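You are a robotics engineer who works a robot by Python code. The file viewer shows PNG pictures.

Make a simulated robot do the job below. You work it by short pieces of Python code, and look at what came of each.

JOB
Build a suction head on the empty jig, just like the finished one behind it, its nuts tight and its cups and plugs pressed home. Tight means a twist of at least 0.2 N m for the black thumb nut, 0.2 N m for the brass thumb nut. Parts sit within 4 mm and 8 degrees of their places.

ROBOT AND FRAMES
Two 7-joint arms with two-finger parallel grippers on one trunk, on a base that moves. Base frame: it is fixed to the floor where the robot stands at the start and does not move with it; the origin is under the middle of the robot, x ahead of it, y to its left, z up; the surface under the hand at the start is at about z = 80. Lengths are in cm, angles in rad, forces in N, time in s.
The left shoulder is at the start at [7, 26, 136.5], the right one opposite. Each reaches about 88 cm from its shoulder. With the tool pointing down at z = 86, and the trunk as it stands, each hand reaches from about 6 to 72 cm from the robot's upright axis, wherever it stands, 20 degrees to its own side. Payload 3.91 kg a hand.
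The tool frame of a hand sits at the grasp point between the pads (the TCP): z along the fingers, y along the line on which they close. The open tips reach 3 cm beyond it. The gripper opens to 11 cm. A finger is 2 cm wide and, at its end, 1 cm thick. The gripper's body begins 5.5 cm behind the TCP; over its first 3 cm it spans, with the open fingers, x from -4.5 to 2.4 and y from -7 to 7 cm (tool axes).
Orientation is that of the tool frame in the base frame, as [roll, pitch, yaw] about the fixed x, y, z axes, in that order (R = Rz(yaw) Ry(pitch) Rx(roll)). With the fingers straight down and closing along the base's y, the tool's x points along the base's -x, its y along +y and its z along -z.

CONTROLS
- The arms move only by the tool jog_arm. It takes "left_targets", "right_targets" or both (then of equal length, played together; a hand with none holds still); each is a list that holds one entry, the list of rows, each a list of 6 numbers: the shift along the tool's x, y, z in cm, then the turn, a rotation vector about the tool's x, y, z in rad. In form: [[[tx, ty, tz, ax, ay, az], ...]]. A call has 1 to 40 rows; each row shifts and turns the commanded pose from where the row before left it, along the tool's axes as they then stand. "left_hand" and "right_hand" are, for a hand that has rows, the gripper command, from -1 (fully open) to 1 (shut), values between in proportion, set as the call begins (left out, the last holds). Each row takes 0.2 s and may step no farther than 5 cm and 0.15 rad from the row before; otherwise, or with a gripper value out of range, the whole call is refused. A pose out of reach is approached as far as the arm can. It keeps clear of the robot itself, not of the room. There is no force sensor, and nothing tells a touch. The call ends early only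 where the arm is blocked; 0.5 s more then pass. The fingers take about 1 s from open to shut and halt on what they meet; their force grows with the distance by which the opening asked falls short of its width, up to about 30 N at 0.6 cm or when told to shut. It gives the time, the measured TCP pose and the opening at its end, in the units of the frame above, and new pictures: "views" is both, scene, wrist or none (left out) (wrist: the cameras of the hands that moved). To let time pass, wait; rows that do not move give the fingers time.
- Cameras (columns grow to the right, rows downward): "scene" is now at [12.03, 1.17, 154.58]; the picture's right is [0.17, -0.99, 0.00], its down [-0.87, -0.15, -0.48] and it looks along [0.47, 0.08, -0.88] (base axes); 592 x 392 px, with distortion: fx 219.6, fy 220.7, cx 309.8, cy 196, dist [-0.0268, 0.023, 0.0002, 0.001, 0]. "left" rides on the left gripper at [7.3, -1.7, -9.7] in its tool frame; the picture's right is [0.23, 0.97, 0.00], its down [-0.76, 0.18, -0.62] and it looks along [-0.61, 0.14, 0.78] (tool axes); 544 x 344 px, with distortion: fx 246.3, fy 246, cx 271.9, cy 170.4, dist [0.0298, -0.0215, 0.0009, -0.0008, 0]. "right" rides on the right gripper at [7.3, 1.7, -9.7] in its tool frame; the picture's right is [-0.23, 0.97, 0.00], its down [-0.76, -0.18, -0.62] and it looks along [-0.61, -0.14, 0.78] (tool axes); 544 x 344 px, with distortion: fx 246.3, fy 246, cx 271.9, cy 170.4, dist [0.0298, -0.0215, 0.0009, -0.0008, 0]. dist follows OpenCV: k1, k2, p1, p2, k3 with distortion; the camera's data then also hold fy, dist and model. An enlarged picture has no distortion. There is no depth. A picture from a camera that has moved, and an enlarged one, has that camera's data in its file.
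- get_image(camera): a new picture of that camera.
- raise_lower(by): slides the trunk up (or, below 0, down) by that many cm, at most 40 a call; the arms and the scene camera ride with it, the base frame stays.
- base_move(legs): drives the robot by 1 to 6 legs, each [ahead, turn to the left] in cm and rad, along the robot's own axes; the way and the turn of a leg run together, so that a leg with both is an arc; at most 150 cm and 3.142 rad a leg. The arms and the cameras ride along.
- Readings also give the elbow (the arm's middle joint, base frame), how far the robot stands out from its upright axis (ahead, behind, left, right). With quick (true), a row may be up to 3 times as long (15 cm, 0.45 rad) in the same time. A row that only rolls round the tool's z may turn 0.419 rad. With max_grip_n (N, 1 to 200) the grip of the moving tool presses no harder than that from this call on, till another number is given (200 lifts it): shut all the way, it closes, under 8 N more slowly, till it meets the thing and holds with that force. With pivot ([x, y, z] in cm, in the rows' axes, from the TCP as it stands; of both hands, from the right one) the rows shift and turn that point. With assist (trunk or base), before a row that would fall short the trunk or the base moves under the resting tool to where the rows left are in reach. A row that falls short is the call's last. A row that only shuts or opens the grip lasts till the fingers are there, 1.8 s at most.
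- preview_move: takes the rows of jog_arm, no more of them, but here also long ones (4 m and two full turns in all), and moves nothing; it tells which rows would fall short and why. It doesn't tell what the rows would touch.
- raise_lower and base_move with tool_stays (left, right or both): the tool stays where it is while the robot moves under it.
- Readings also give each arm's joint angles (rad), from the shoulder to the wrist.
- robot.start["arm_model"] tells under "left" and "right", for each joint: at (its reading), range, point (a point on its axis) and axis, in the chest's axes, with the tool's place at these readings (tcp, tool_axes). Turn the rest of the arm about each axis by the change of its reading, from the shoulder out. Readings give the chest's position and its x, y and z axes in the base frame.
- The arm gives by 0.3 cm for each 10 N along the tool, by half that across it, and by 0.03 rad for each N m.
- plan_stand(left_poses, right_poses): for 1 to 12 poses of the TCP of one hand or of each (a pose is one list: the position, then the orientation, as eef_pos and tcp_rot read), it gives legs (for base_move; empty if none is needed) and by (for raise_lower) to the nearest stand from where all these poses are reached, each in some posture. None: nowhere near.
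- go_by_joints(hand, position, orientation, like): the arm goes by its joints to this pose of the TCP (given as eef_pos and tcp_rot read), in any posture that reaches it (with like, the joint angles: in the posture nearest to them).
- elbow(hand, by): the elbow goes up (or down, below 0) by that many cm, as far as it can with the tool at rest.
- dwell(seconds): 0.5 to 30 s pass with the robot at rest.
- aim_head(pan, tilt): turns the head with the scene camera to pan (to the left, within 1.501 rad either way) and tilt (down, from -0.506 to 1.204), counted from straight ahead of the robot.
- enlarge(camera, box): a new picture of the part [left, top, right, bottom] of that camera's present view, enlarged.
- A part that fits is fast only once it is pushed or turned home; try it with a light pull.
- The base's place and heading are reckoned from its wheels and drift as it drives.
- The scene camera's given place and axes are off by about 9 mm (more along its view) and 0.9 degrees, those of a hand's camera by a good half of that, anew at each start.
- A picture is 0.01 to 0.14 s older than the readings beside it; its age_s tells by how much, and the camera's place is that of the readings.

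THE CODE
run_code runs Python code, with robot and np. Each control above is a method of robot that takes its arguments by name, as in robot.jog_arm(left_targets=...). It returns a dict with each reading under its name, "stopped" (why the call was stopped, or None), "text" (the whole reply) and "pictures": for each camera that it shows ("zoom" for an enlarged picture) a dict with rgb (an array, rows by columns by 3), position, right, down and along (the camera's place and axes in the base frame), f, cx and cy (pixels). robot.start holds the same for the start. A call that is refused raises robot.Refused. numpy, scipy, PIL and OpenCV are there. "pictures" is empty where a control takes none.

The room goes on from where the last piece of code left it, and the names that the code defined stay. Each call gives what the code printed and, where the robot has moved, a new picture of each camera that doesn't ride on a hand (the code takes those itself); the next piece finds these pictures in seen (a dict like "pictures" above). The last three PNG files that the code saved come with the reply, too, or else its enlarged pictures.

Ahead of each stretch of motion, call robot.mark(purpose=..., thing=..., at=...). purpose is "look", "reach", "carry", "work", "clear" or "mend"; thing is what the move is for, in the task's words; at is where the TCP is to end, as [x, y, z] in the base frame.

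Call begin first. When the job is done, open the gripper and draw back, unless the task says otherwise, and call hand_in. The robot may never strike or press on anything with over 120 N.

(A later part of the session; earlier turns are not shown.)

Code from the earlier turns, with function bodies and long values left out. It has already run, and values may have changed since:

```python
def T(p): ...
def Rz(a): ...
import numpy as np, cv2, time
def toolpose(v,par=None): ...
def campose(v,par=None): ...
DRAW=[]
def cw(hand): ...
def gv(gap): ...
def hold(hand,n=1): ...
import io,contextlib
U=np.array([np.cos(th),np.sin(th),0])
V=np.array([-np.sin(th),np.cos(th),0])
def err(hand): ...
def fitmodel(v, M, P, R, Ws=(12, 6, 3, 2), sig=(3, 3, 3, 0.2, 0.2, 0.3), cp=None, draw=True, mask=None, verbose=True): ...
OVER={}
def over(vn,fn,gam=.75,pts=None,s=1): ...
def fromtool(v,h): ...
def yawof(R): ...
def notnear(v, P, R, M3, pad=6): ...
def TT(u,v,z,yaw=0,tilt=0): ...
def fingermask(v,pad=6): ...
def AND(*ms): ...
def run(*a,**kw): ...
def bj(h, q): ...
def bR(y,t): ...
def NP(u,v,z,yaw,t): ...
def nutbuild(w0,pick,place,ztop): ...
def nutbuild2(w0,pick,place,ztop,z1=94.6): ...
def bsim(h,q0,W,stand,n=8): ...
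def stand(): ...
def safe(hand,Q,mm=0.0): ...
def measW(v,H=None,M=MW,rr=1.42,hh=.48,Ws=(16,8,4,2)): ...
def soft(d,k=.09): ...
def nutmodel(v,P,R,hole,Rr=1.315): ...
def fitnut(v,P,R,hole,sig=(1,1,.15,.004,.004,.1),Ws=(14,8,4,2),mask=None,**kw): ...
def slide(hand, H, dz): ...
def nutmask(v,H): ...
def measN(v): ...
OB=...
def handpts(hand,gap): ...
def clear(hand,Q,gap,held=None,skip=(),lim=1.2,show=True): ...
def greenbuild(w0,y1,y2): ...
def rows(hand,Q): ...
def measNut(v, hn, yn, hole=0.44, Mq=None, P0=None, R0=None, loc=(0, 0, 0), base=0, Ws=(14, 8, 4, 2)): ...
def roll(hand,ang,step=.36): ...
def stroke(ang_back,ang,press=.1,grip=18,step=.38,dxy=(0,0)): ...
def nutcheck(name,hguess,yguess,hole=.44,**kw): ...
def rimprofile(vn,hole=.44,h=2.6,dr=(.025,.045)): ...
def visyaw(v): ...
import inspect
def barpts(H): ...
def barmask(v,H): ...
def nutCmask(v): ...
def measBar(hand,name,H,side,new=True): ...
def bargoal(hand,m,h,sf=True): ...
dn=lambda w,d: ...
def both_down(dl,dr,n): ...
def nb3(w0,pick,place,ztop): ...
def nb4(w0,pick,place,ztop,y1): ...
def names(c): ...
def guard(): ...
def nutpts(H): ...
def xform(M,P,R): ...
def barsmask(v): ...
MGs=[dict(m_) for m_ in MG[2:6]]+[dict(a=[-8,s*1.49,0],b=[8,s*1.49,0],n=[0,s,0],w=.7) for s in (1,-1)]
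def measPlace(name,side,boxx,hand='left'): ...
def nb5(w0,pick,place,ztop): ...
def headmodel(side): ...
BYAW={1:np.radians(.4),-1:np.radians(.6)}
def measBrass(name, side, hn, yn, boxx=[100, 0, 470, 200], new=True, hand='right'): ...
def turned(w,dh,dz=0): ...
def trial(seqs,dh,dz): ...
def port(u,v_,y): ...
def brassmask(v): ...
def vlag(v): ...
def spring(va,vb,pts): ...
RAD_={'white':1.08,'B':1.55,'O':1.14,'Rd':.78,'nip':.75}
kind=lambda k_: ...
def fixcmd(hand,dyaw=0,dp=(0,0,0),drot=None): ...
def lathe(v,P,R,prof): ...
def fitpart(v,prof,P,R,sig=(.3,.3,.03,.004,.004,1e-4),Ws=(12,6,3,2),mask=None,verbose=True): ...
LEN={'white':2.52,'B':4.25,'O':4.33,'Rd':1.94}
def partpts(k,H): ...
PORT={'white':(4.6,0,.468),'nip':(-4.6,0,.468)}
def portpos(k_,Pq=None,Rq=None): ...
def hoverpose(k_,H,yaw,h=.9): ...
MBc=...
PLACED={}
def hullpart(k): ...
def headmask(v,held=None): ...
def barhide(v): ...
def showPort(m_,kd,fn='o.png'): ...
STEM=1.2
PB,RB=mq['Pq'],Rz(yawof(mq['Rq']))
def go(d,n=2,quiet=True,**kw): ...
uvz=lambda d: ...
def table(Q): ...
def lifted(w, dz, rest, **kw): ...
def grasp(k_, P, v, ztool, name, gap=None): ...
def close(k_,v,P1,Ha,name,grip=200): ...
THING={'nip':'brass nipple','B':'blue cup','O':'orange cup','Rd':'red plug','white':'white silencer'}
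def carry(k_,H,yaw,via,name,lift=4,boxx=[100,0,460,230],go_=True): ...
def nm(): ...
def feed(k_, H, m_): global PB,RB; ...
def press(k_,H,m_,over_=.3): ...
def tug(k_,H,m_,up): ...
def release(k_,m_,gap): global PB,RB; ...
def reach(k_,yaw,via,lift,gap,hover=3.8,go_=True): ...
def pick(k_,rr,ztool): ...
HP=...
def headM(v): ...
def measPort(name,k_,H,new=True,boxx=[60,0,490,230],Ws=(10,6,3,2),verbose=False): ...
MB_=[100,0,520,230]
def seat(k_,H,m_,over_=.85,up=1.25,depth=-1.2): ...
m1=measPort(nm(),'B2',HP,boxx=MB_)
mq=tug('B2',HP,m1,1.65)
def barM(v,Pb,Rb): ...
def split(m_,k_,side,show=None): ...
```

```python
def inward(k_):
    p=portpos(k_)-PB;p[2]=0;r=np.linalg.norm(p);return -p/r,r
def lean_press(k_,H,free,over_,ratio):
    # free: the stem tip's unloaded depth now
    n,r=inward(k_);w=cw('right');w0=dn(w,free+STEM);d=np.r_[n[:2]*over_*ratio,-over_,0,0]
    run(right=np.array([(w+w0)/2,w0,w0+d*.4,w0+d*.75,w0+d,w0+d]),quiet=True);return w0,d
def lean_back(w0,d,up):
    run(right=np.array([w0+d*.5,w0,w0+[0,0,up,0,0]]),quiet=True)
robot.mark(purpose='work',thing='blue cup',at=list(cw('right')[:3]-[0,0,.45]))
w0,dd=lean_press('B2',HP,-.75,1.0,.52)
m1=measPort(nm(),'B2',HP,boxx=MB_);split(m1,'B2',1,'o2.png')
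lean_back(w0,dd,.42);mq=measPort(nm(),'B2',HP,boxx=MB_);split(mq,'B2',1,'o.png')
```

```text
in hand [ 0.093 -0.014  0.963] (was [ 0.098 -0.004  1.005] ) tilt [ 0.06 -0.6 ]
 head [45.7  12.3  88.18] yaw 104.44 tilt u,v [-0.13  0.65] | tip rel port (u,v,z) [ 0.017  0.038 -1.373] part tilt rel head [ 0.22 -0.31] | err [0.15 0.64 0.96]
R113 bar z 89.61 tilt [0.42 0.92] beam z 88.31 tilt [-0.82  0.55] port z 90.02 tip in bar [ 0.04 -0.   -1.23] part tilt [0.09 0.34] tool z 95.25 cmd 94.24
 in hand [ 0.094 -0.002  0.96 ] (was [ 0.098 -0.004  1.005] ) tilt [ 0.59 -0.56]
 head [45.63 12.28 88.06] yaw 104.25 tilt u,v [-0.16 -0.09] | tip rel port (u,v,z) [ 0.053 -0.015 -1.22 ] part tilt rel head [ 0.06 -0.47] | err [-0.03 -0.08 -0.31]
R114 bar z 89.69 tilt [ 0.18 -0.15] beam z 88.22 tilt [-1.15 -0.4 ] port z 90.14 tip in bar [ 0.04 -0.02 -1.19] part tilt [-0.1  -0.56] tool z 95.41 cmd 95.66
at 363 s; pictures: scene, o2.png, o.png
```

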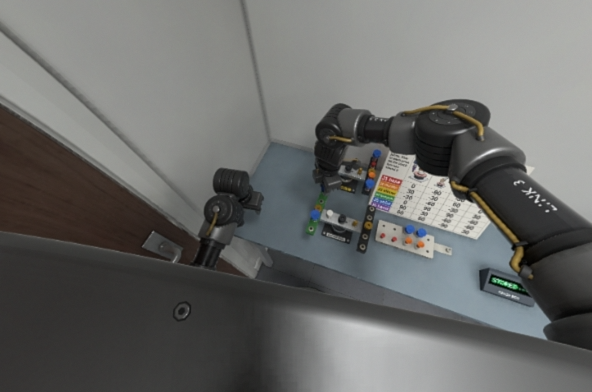

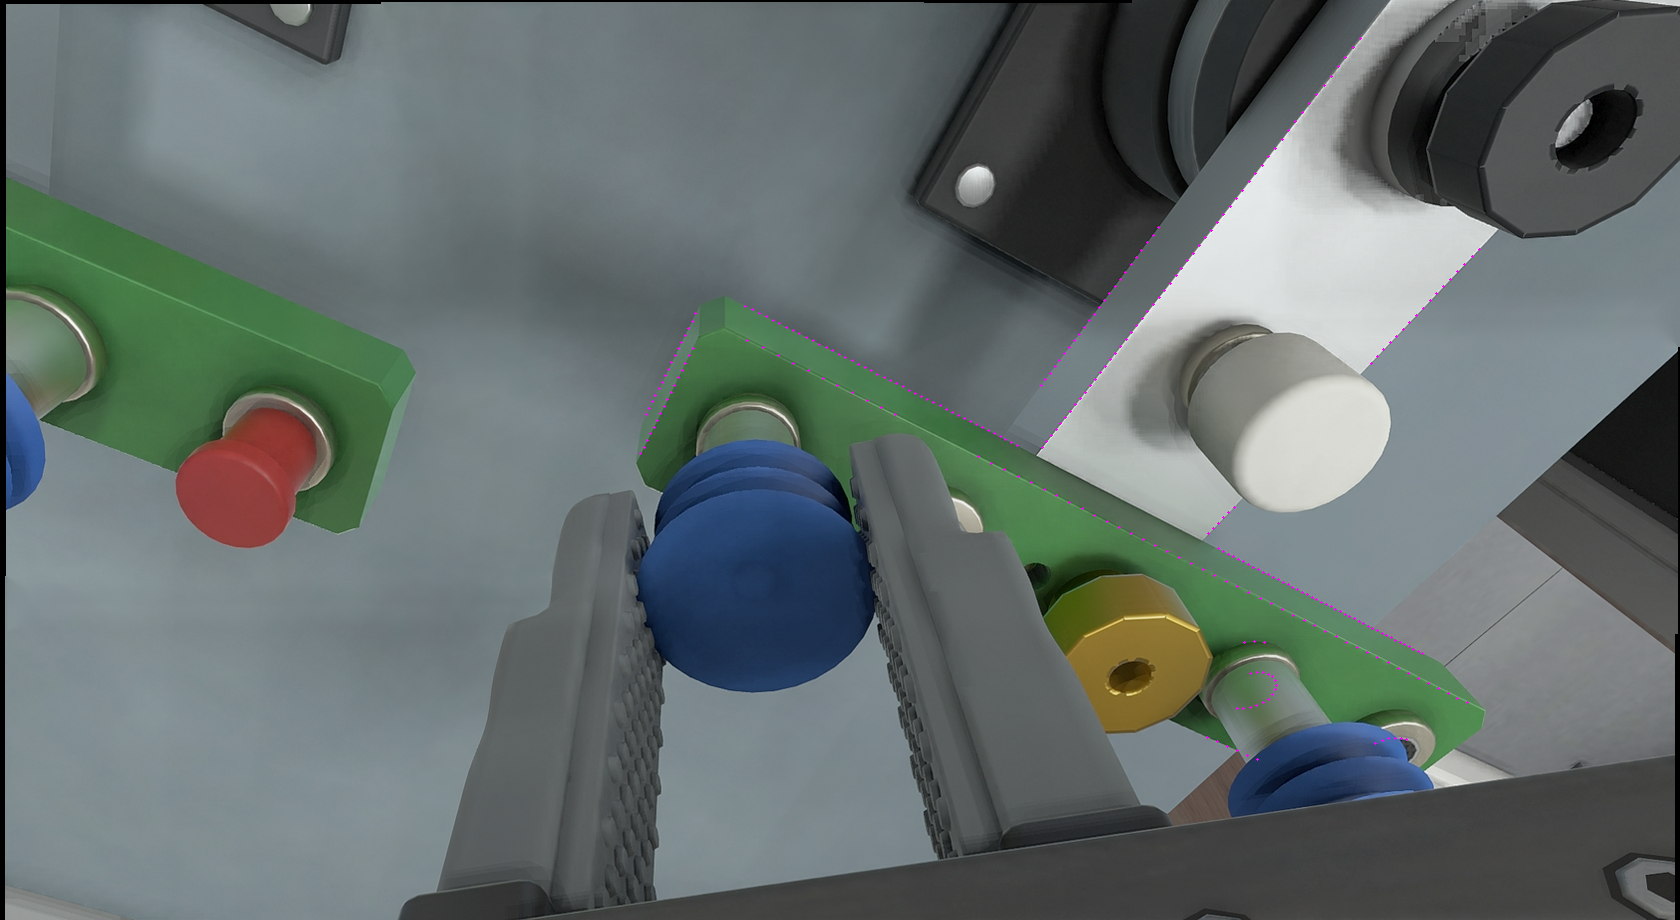

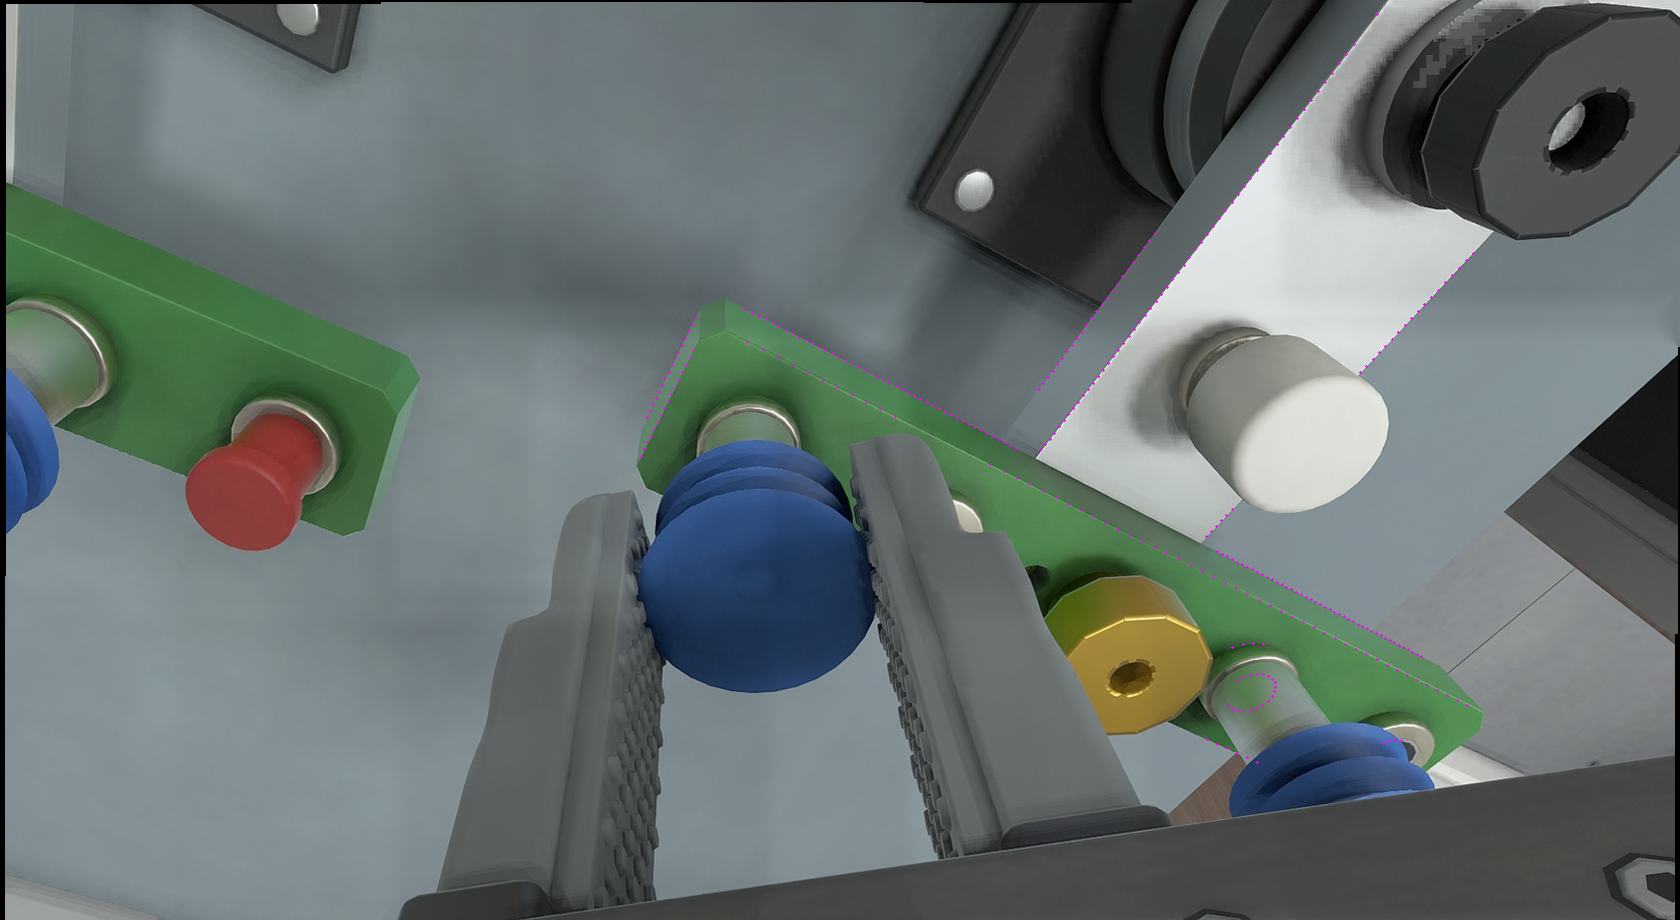

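```python
release('B2',mq,4.1)
def seat(k_,H,m_,ratio,over_=1.0,up=.38):
    side=1 if PORT[k_][0]>0 else -1;m_=feed(k_,H,m_)
    if m_['d'][2]>-.2: print('NOT IN');showPort(m_,kind(k_));return m_,False
    w0,dd=lean_press(k_,H,m_['d'][2],over_,ratio);m1=measPort(nm(),k_,H,boxx=MB_);a=split(m1,k_,side,'o2.png')
    lean_back(w0,dd,up);m2=measPort(nm(),k_,H,boxx=MB_);b=split(m2,k_,side,'o.png');print(' rise in the pull %.2f'%(b[2]-a[2]));return m2,b[2]-a[2]<.17
rr=reach('B3',125,[TT(7,-5,98.4,127),TT(6.5,-19.5,94.5,126)],3.2,4.1)
if rr is not None:
    HP=pick('B3',rr,1.0)
    if HP is not None: mq=carry('B3',HP,135,[TT(6.6,-14.5,98,130)],nm(),lift=6,boxx=MB_)
```

```text
near: [('tB3', 0.92, 'row 13', 'hand'), ('tO1', 1.18, 'row 13', 'hand'), ('pB2', 0.64, 'row 0', 'hand')]
  model: wall,body,j6,j5,j4,j7 [1.   0.22 1.71 0.2  0.72 2.13] end q [ 1.24  0.64 -2.05  1.53 -0.88 -0.24  0.4 ] elbow [ -1. -41. 131.]
preview {'right': 16} every row is in reach
fit R115 P [58.255 -9.77  85.514] rpy [0.03 0.02 0.  ] sd [0.01  0.009 0.027 0.002 0.002 0.   ] 55:0.6/0.8 12:0.1/0.2 17:0.5/0.5 9:1.7/1.7
 moved [-0.05 -0.13 -0.03] in tool [-0.13  0.08  3.84]
fit R116a P [58.204 -9.671 85.554] rpy [0.06 0.07 0.  ] sd [0.008 0.008 0.018 0.003 0.003 0.   ] 59:-0.5/0.5 12:-0.1/0.2 17:0.2/0.2 9:-1.7/2.2
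 before closing [ 0.1793 -0.0373  0.9204]
fit R116b P [58.189 -9.687 85.557] rpy [0.29 0.11 0.  ] sd [0.009 0.008 0.018 0.005 0.005 0.   ] 40:-0.1/0.2 12:0.1/0.2 17:0.1/0.2 9:-2.2/2.2
 held [ 0.1585 -0.0047  0.9015] [0.26 0.07] gap 2.88
  near: [('blackbar', 0.95, 'row 11', 'held'), ('tB4', 1.01, 'row 0', 'hand'), ('tO1', 0.81, 'row 0', 'hand')]
  model: wall,body,j6,j5,j4,j7 [1.   0.69 1.72 0.28 0.68 2.28] end q [ 1.4   0.32 -2.    1.59 -1.09 -0.17  0.61] elbow [  3. -29. 135.]
preview {'right': 12} every row is in reach
 in hand [ 0.158 -0.003  0.899] (was [ 0.159 -0.005  0.902] ) tilt [0.21 0.27]
 head [45.44 12.24 88.04] yaw 104.23 tilt u,v [ 0.23 -0.25] | tip rel port (u,v,z) [-0.162  0.077  1.013] part tilt rel head [-0.33 -0.05] | err [-0.31 -0.08 -0.07]
at 373 s; pictures: scene, o2.png, o.png
```

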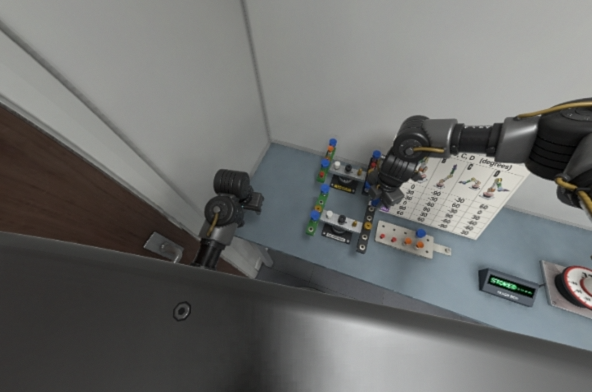

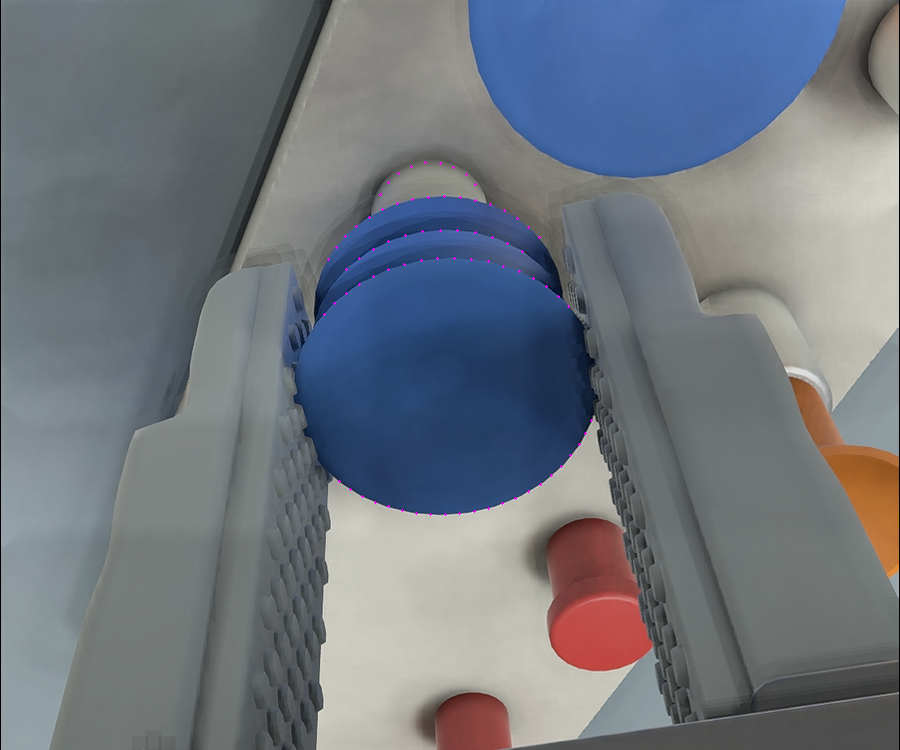

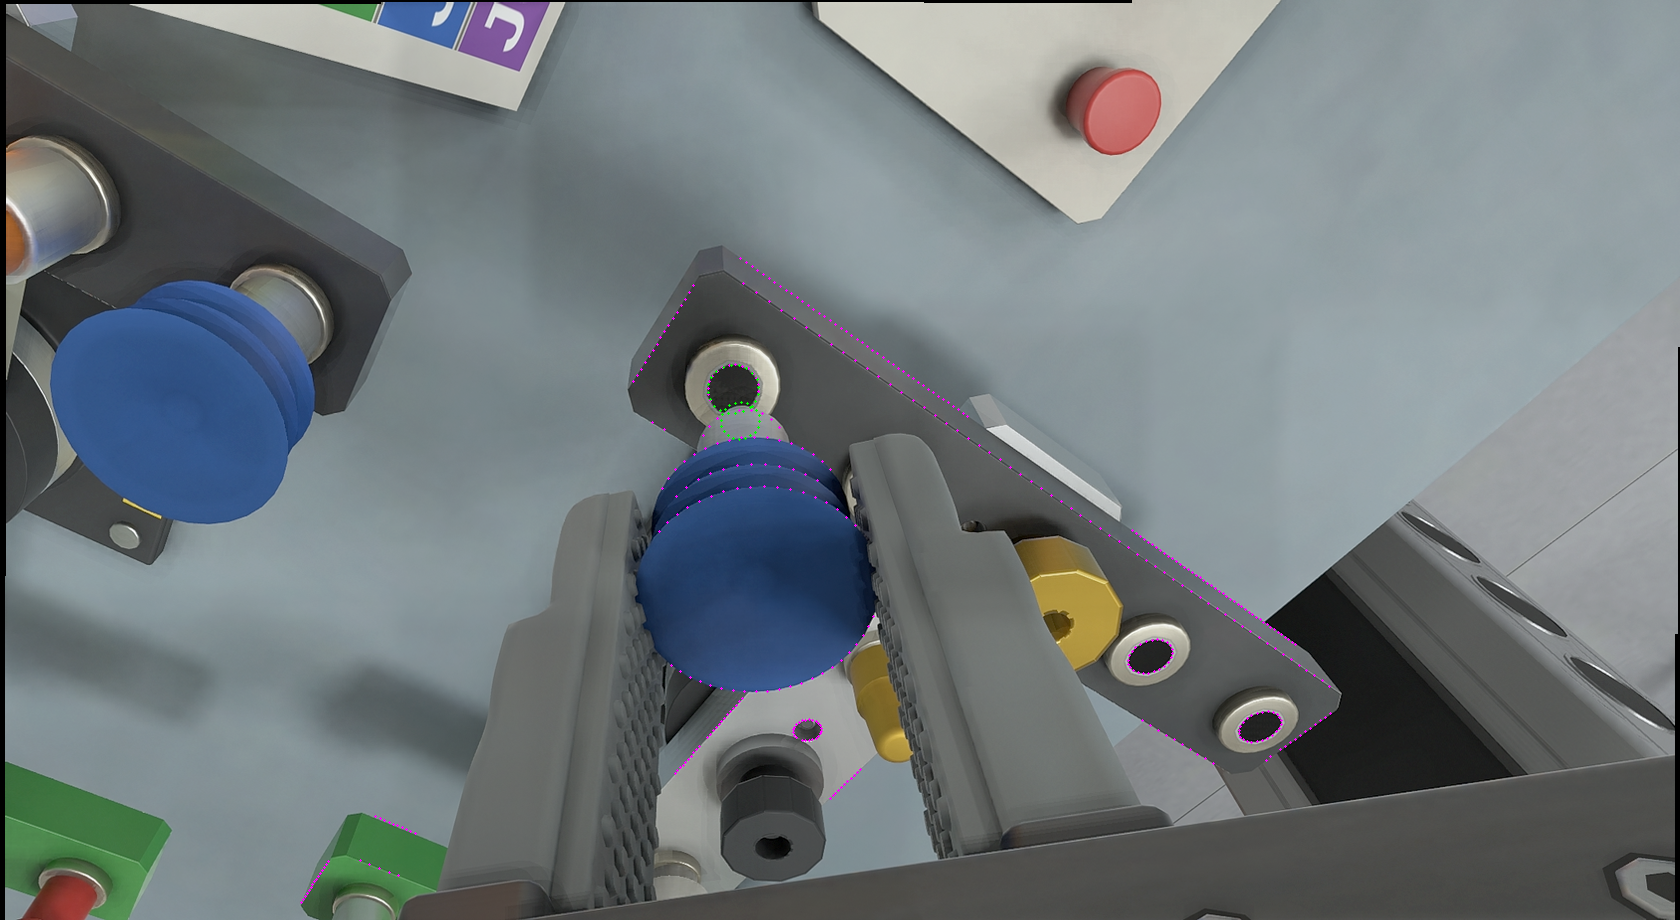

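```python
mq,ok=seat('B3',HP,mq,.6);print(ok)
```

```text
in hand [ 0.159 -0.003  0.897] (was [ 0.159 -0.005  0.902] ) tilt [0.19 0.27]
 head [45.61 12.18 88.13] yaw 104.24 tilt u,v [ 0.22 -0.31] | tip rel port (u,v,z) [-0.047  0.034  0.229] part tilt rel head [-0.36 -0.  ] | err [-0.14 -0.08  0.  ]
 in hand [ 0.161 -0.004  0.894] (was [ 0.159 -0.005  0.902] ) tilt [0.2  0.24]
 head [45.68 12.18 88.13] yaw 104.07 tilt u,v [-0.1  -0.33] | tip rel port (u,v,z) [ 0.085  0.04  -0.362] part tilt rel head [-0.03  0.02] | err [-0.03 -0.    0.04]
 in hand [ 0.165 -0.003  0.888] (was [ 0.159 -0.005  0.902] ) tilt [0.96 0.13]
 head [45.57 12.29 88.14] yaw 104.27 tilt u,v [-0.01 -0.72] | tip rel port (u,v,z) [ 0.052  0.027 -1.337] part tilt rel head [0.31 0.3 ] | err [ 0.36 -0.28  0.9 ]
R120 bar z 89.63 tilt [ 0.45 -0.57] beam z 88.14 tilt [ 0.1  -0.47] port z 90.04 tip in bar [ 0.01  0.02 -1.28] part tilt [ 0.29 -0.42] tool z 95.14 cmd 94.27
 in hand [ 0.166 -0.005  0.885] (was [ 0.159 -0.005  0.902] ) tilt [-0.84 -0.15]
 head [45.57 12.2  88.2 ] yaw 104.54 tilt u,v [-0.25  0.33] | tip rel port (u,v,z) [ 0.03  -0.043 -1.144] part tilt rel head [-0.28  0.41] | err [-0.16  0.15 -0.01]
R121 bar z 89.87 tilt [-0.55  0.61] beam z 88.16 tilt [-0.58  0.76] port z 90.41 tip in bar [ 0.01 -0.03 -1.21] part tilt [-0.53  0.74] tool z 95.59 cmd 95.65
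 rise in the pull 0.07
True
at 377 s; pictures: scene, o2.png, o.png
```

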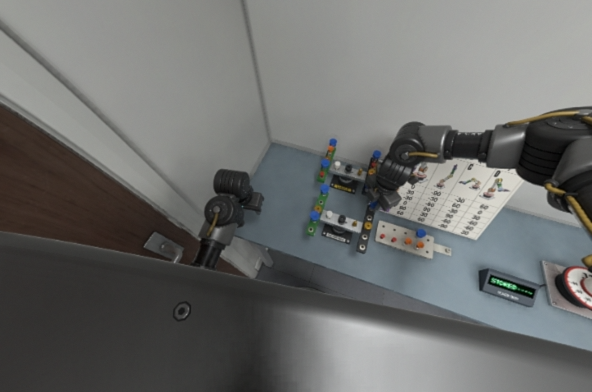

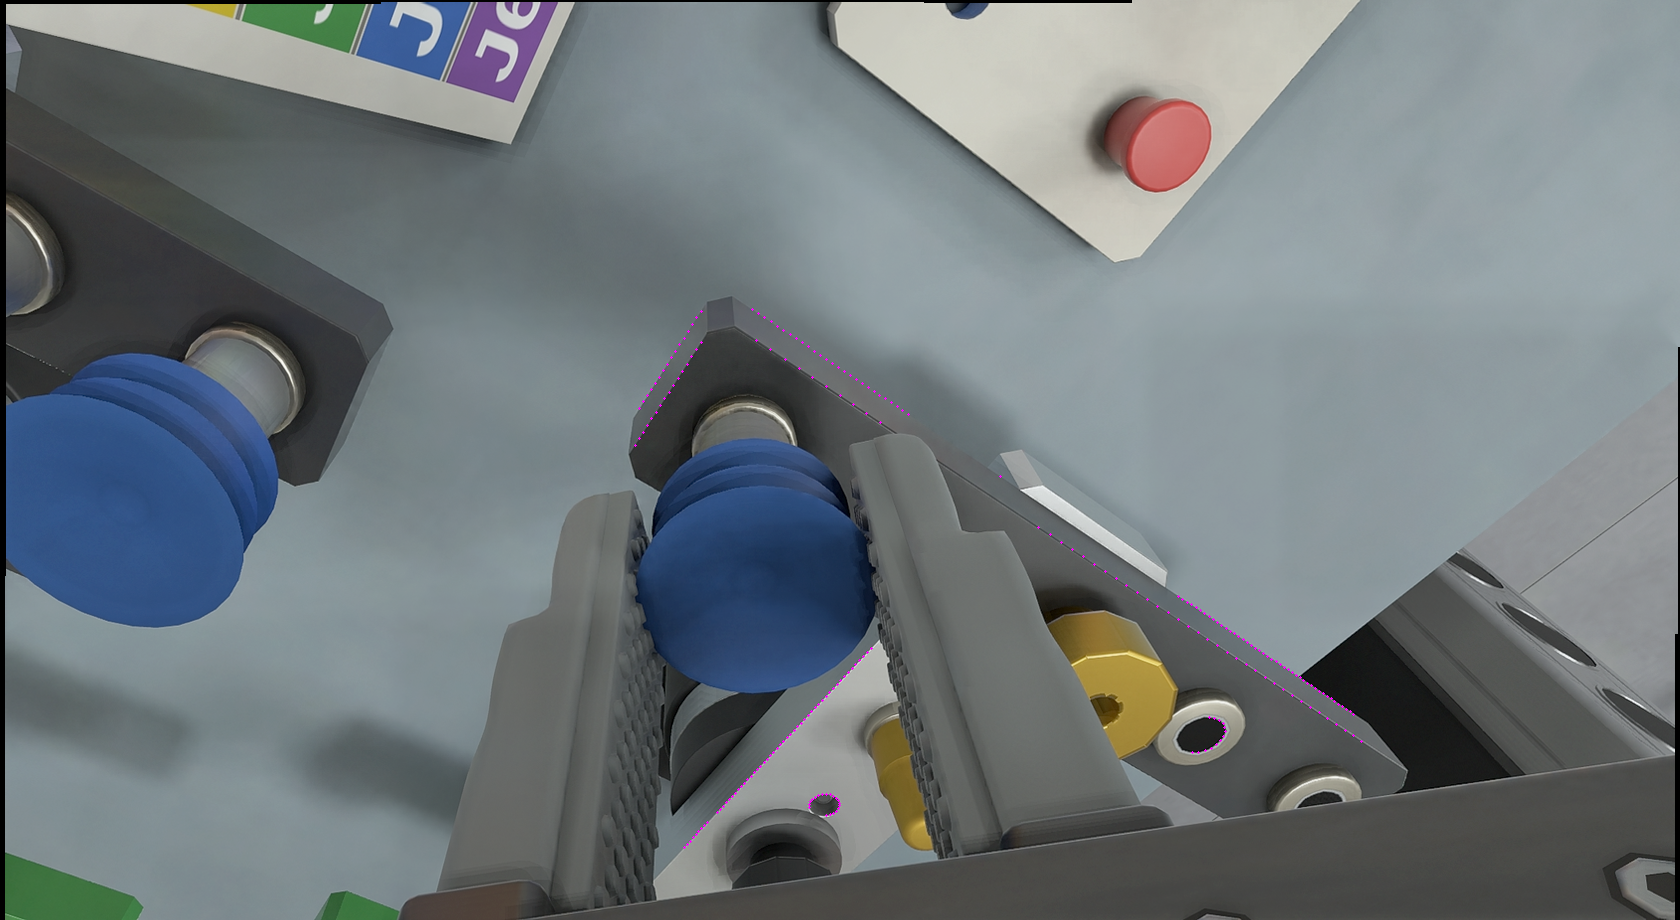

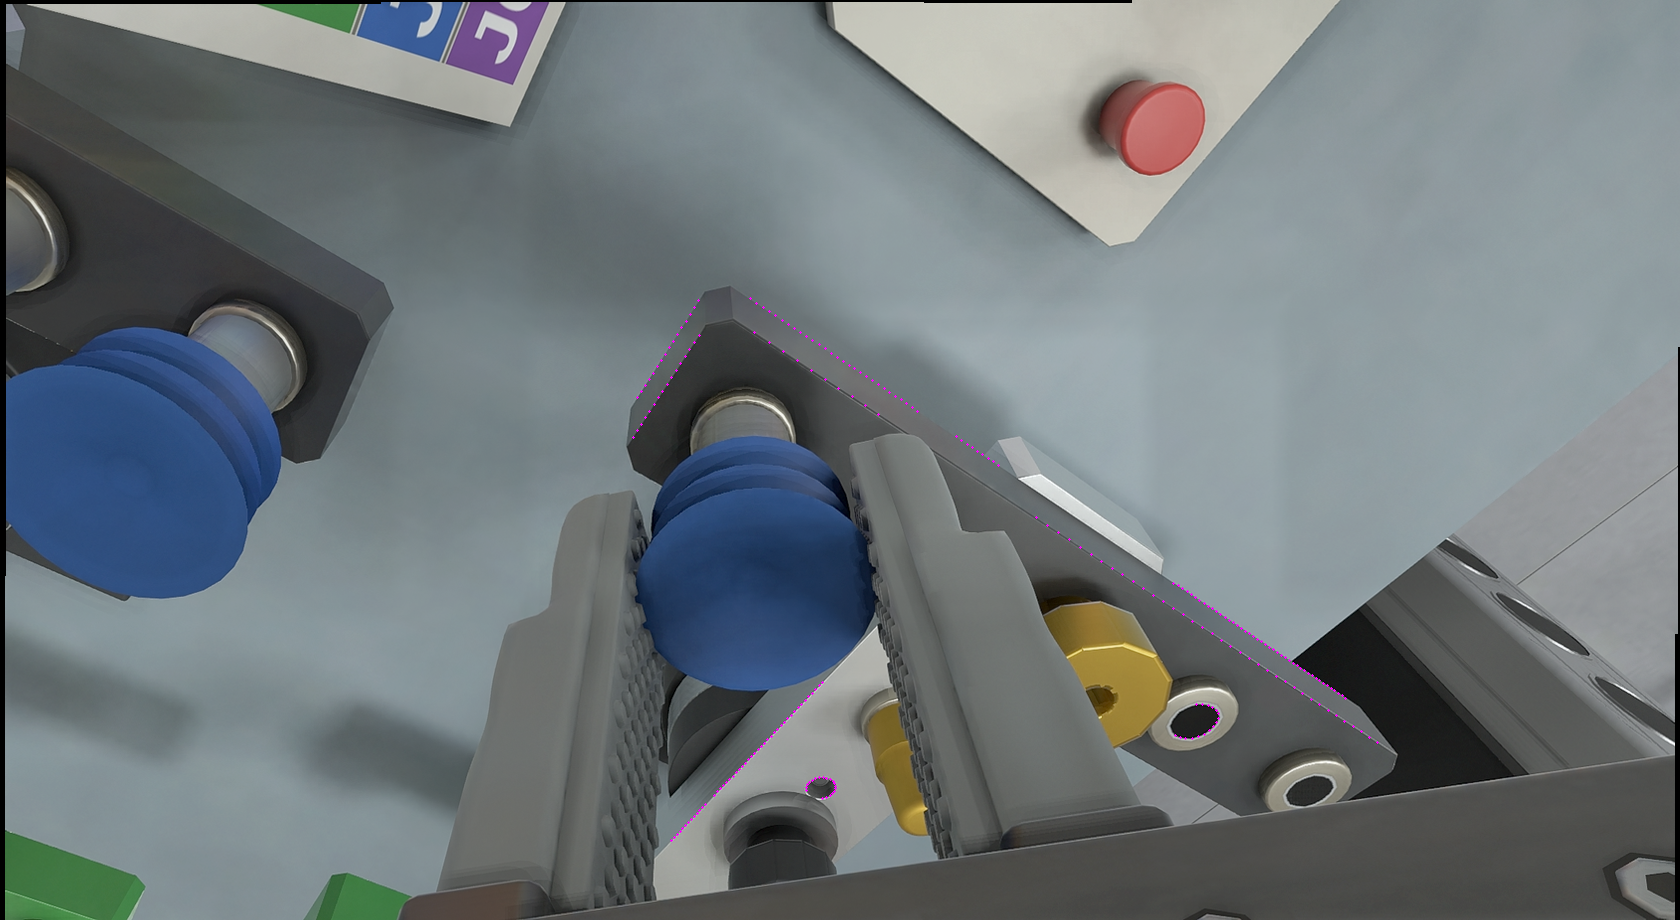

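```python
def release(k_,m_,gap,down=.35):
    global PB,RB
    kd=kind(k_);robot.mark(purpose='clear',thing=THING[kd],at=list(cw('right')[:3]+[0,0,3]))
    if down: go([0,0,-down],n=1)
    run(right=hold('right'),rg=gv(gap),quiet=True);PLACED[k_]=1;PB,RB=m_['Pq']*[1,1,0]+[0,0,88.08],Rz(yawof(m_['Rq']));p=portpos(k_);OB['p'+k_]=('c',*T(p)[:2],RAD_[kd],p[2]+LEN[kd])
release('B3',mq,4.1)
rr=reach('B4',125,[TT(7,-13,98.4,132),TT(6.5,-24.5,94,127)],3.3,4.1)
if rr is not None:
    HP=pick('B4',rr,1.0)
    if HP is not None: mq=carry('B4',HP,135,[TT(3,-23,95,127),TT(-4.5,-14,98.6,132)],nm(),lift=6.8,boxx=[20,0,460,230])
```

```text
near: [('tB4', 0.92, 'row 9', 'hand'), ('tO2', 1.18, 'row 9', 'hand'), ('pB3', 0.44, 'row 0', 'hand')]
  model: wall,body,j6,j5,j4,j7 [1.   0.69 1.73 0.28 0.69 2.3 ] end q [ 1.25  0.72 -2.08  1.53 -0.84 -0.21  0.32] elbow [ -2. -44. 132.]
preview {'right': 12} every row is in reach
fit R122 P [ 59.415 -13.686  85.558] rpy [0.03 0.03 0.  ] sd [0.008 0.009 0.021 0.002 0.002 0.   ] 53:-0.3/0.3 12:0.0/0.2 17:0.0/0.1 9:1.1/1.1
 moved [-0.01  0.    0.01] in tool [-0.03 -0.1   3.9 ]
fit R123a P [ 59.406 -13.707  85.586] rpy [0.09 0.08 0.  ] sd [0.008 0.008 0.017 0.002 0.003 0.   ] 58:-0.3/0.3 12:-0.0/0.1 17:0.1/0.2 9:0.7/0.9
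 before closing [0.0071 0.0568 0.9378]
fit R123b P [ 59.424 -13.687  85.593] rpy [0.01 0.37 0.  ] sd [0.009 0.008 0.018 0.004 0.005 0.   ] 40:-0.0/0.1 12:0.0/0.2 17:-0.0/0.2 9:0.5/1.5
 held [-0.0305 -0.0033  0.9388] [ 0.48 -0.4 ] gap 2.87
  near: [('blackbar', 0.94, 'row 13', 'held'), ('tO2', 0.95, 'row 0', 'hand')]
  model: wall,body,j6,j5,j4,j7 [1.   0.67 1.51 0.16 0.27 1.82] end q [ 1.32  0.3  -2.02  2.05 -1.21 -0.45  1.08] elbow [  3. -28. 132.]
preview {'right': 14} every row is in reach
 in hand [-0.03  -0.004  0.935] (was [-0.031 -0.003  0.939] ) tilt [ 0.37 -0.52]
 head [45.76 12.27 88.16] yaw 104.47 tilt u,v [ 0.15 -0.15] | tip rel port (u,v,z) [-0.233 -0.212  0.914] part tilt rel head [0.3  0.49] | err [ 0.04 -0.15 -0.01]
at 386 s; pictures: scene, o2.png, o.png
```

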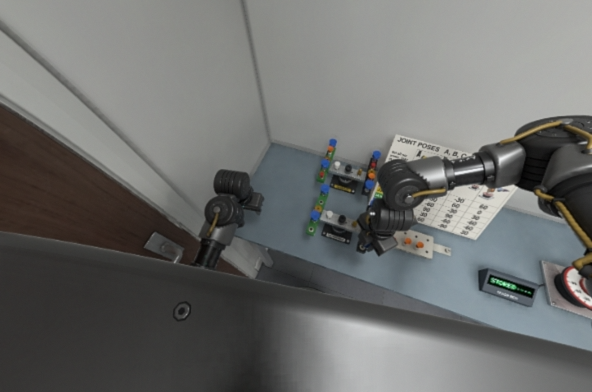

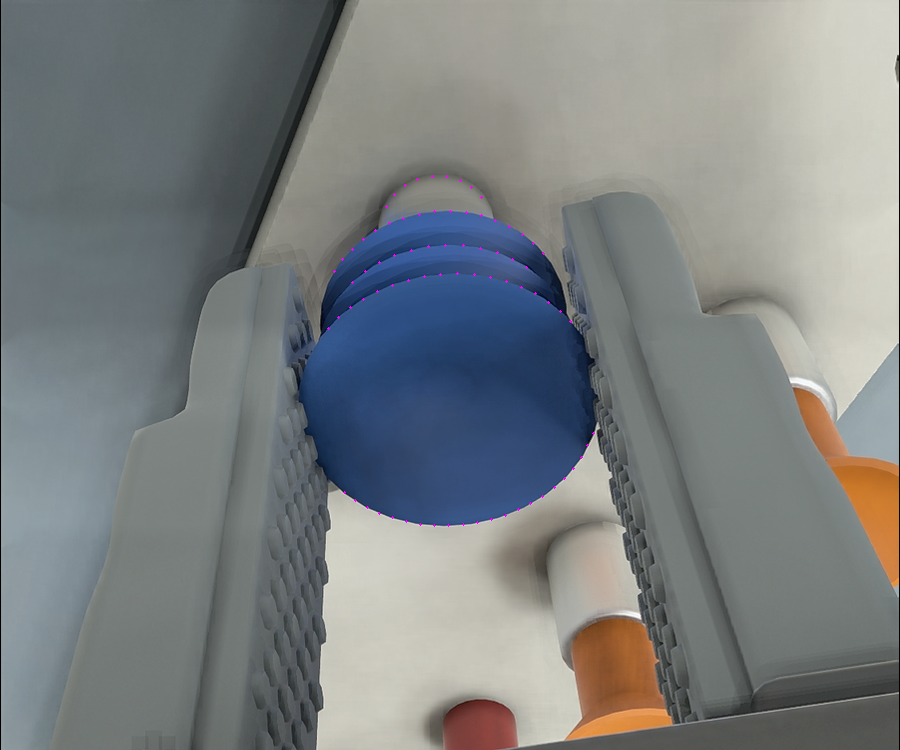

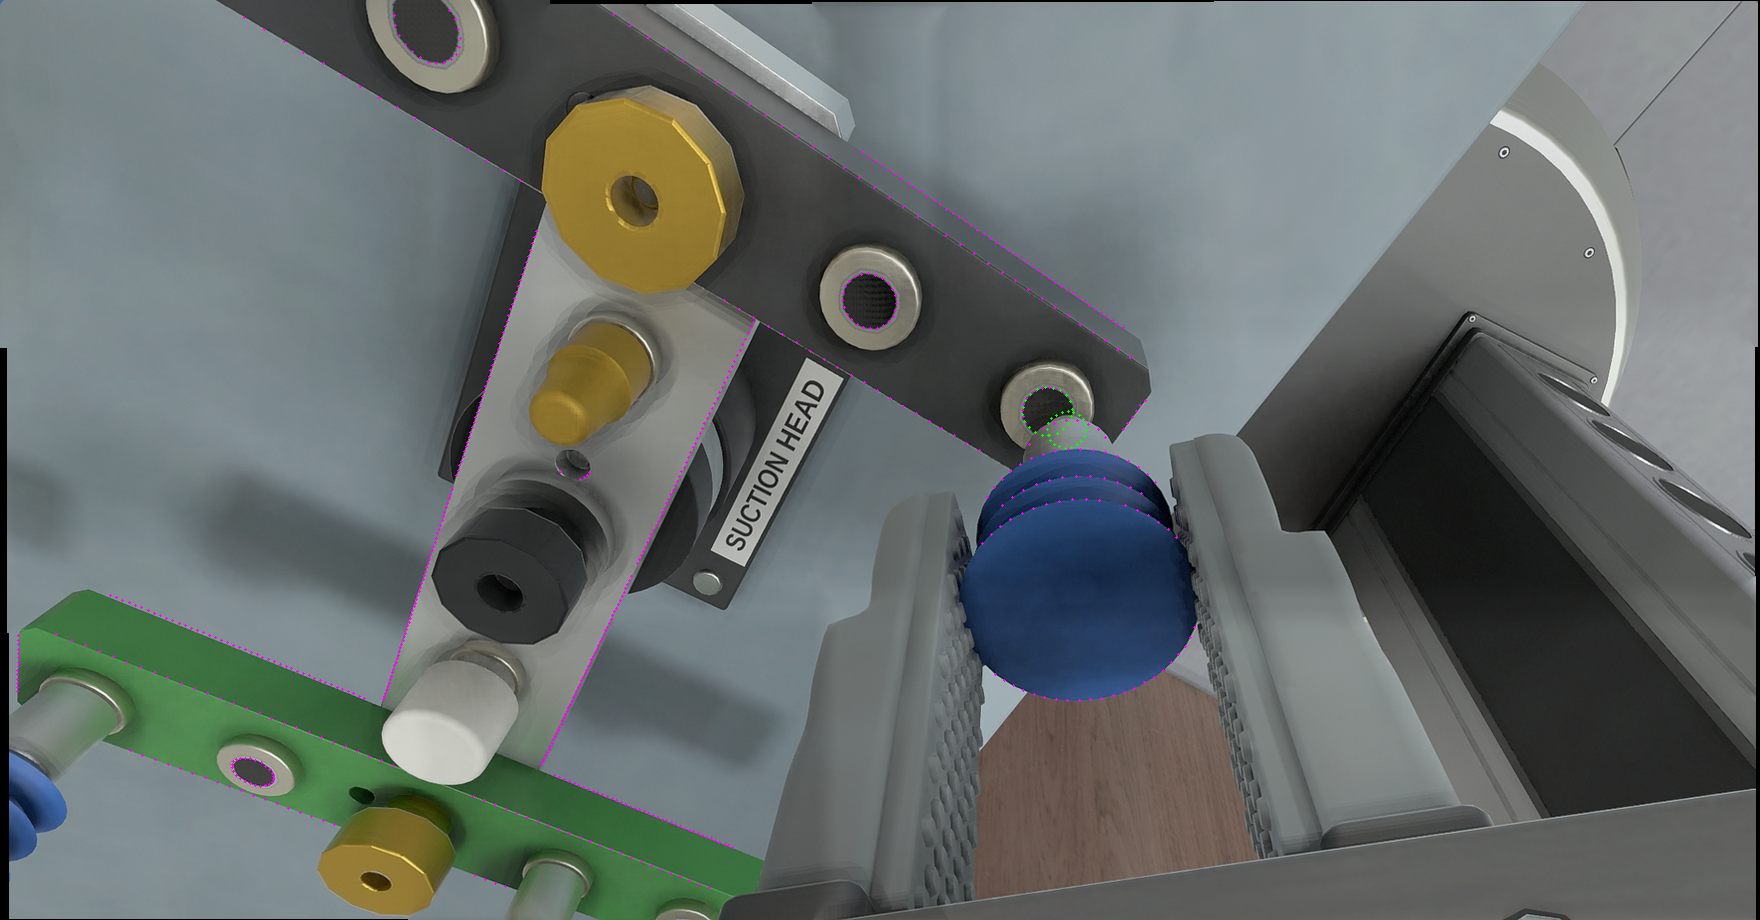

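```python
MB_=[20,0,400,220]
mq,ok=seat('B4',HP,mq,.6);print(ok)
```

```text
in hand [-0.028 -0.002  0.93 ] (was [-0.031 -0.003  0.939] ) tilt [ 0.35 -0.38]
 head [45.68 12.19 88.08] yaw 104.52 tilt u,v [ 0.16 -0.2 ] | tip rel port (u,v,z) [-0.063  0.054  0.305] part tilt rel head [0.12 0.39] | err [-0.12 -0.13  0.14]
 in hand [-0.025 -0.002  0.924] (was [-0.031 -0.003  0.939] ) tilt [ 0.26 -0.41]
 head [45.74 12.26 88.1 ] yaw 104.56 tilt u,v [ 0.2  -0.13] | tip rel port (u,v,z) [ 0.04   0.018 -0.309] part tilt rel head [-0.    0.41] | err [ 0.02 -0.13  0.13]
 in hand [-0.021  0.012  0.903] (was [-0.031 -0.003  0.939] ) tilt [0.42 0.31]
 head [45.72 12.23 88.12] yaw 104.35 tilt u,v [-0.52 -0.92] | tip rel port (u,v,z) [ 0.012  0.007 -1.349] part tilt rel head [0.18 0.55] | err [-0.36 -0.78  0.71]
R127 bar z 89.59 tilt [-0.99 -0.93] beam z 88.22 tilt [-0.48  0.51] port z 89.93 tip in bar [ 0.   -0.01 -1.3 ] part tilt [-0.34 -0.38] tool z 95.04 cmd 94.28
 in hand [-0.021 -0.003  0.904] (was [-0.031 -0.003  0.939] ) tilt [0.27 0.16]
 head [45.69 12.3  88.19] yaw 104.59 tilt u,v [ 0.23 -0.23] | tip rel port (u,v,z) [ 0.025  0.011 -0.787] part tilt rel head [-0.2   0.12] | err [-0.06 -0.04  0.13]
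R128 bar z 89.78 tilt [-0.13 -0.25] beam z 88.30 tilt [0.33 1.41] port z 90.23 tip in bar [ 0.02 -0.   -0.76] part tilt [ 0.03 -0.11] tool z 95.87 cmd 95.66
 rise in the pull 0.54
False
at 391 s; pictures: scene, o2.png, o.png
```

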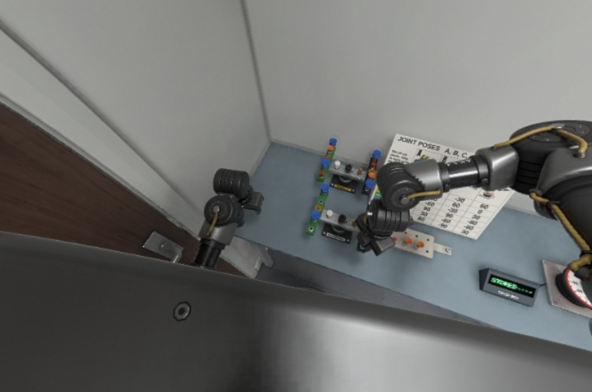

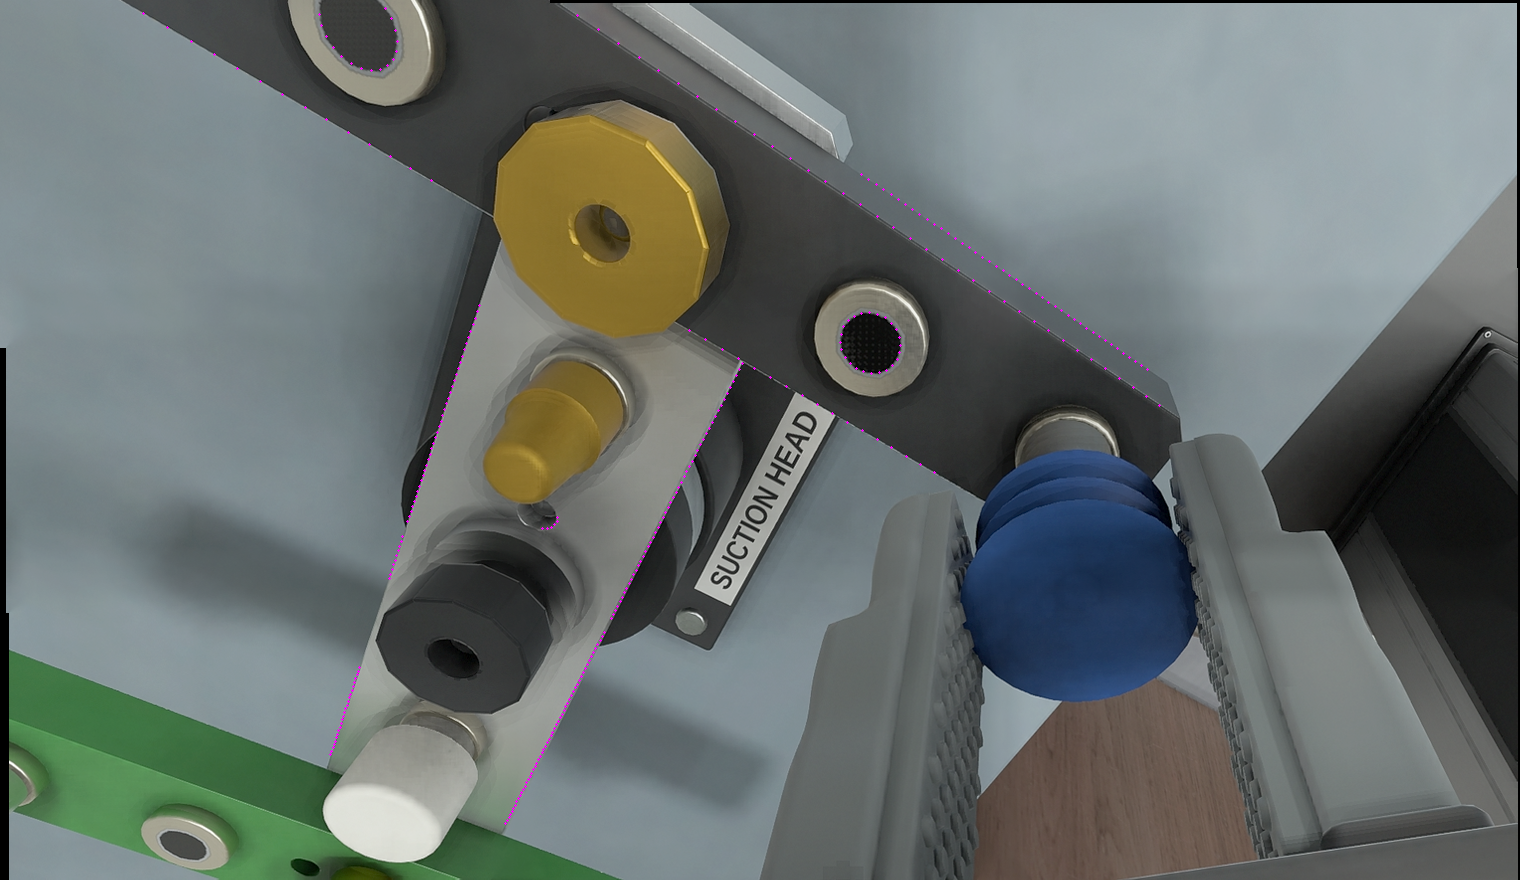

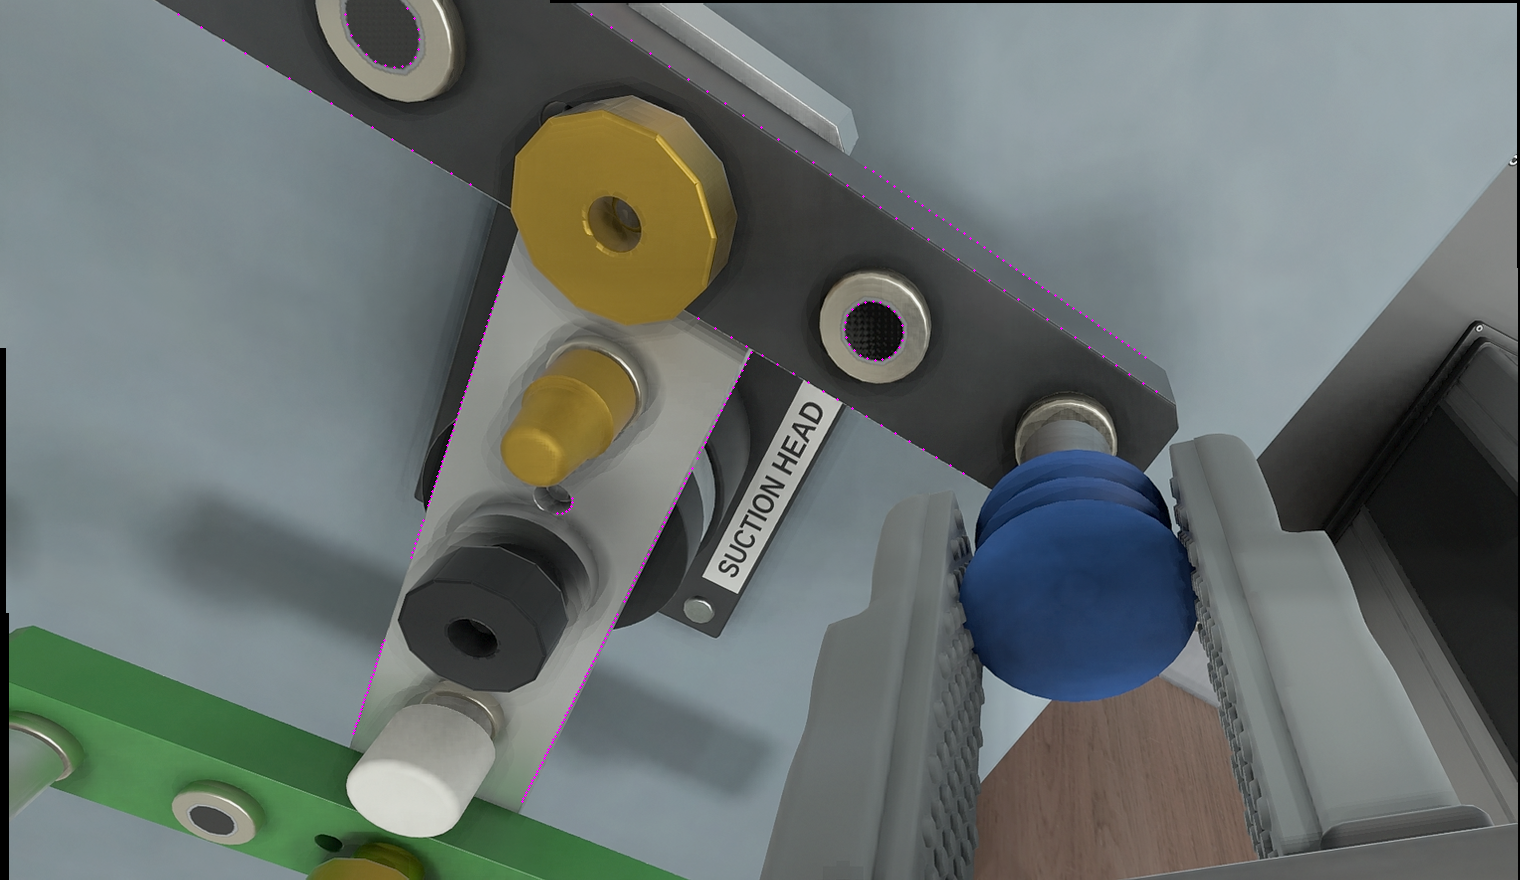

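```python
def firm(k_,H,free,base,ratio,over_=1.2,up=.38,need=.76):
    side=1 if PORT[k_][0]>0 else -1
    w0,dd=lean_press(k_,H,free,over_,ratio);f=err('right')[2]-base;print(' give %.2f'%f)
    if f<need:
        s=min(1+(need+.06-f)/max(f,.4),1.45);dd=dd*s;run(right=np.array([w0+dd]*2),quiet=True);print(' give %.2f'%(err('right')[2]-base))
    m1=measPort(nm(),k_,H,boxx=MB_);a=split(m1,k_,side,'o2.png')
    lean_back(w0,dd,up);m2=measPort(nm(),k_,H,boxx=MB_);b=split(m2,k_,side,'o.png');print(' rise in the pull %.2f'%(b[2]-a[2]));return m2,b[2]-a[2]<.17
def seat(k_,H,m_,ratio,**kw):
    m_=feed(k_,H,m_)
    if m_['d'][2]>-.2: print('NOT IN');showPort(m_,kind(k_));return m_,False
    return firm(k_,H,m_['d'][2],min(err('right')[2],.15),ratio,**kw)
robot.mark(purpose='work',thing='blue cup',at=list(cw('right')[:3]-[0,0,.4]))
mq,ok=firm('B4',HP,-.8,.13,.64,over_=1.25);print(ok)
```

```text
give 0.80
 in hand [-0.015  0.015  0.862] (was [-0.031 -0.003  0.939] ) tilt [0.36 1.54]
 head [45.62 12.18 88.14] yaw 104.62 tilt u,v [-0.94 -1.31] | tip rel port (u,v,z) [-0.03  -0.018 -1.328] part tilt rel head [0.11 0.62] | err [-0.59 -1.04  0.93]
R129 bar z 89.54 tilt [-1.47 -1.29] beam z 88.22 tilt [-0.62  0.01] port z 89.83 tip in bar [-0.04 -0.04 -1.26] part tilt [-0.83 -0.68] tool z 94.92 cmd 94.01
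 in hand [-0.015 -0.002  0.9  ] (was [-0.031 -0.003  0.939] ) tilt [0.19 0.35]
 head [45.63 12.34 87.85] yaw 104.85 tilt u,v [0.3  0.36] | tip rel port (u,v,z) [ 0.01   0.013 -0.821] part tilt rel head [-0.2  -0.23] | err [-0.01  0.13 -0.22]
R130 bar z 89.64 tilt [-0.74  0.14] beam z 87.88 tilt [0.33 1.08] port z 90.01 tip in bar [-0.01  0.01 -0.82] part tilt [0.11 0.13] tool z 95.59 cmd 95.64
 rise in the pull 0.44
False
at 394 s; pictures: scene, o2.png, o.png
```

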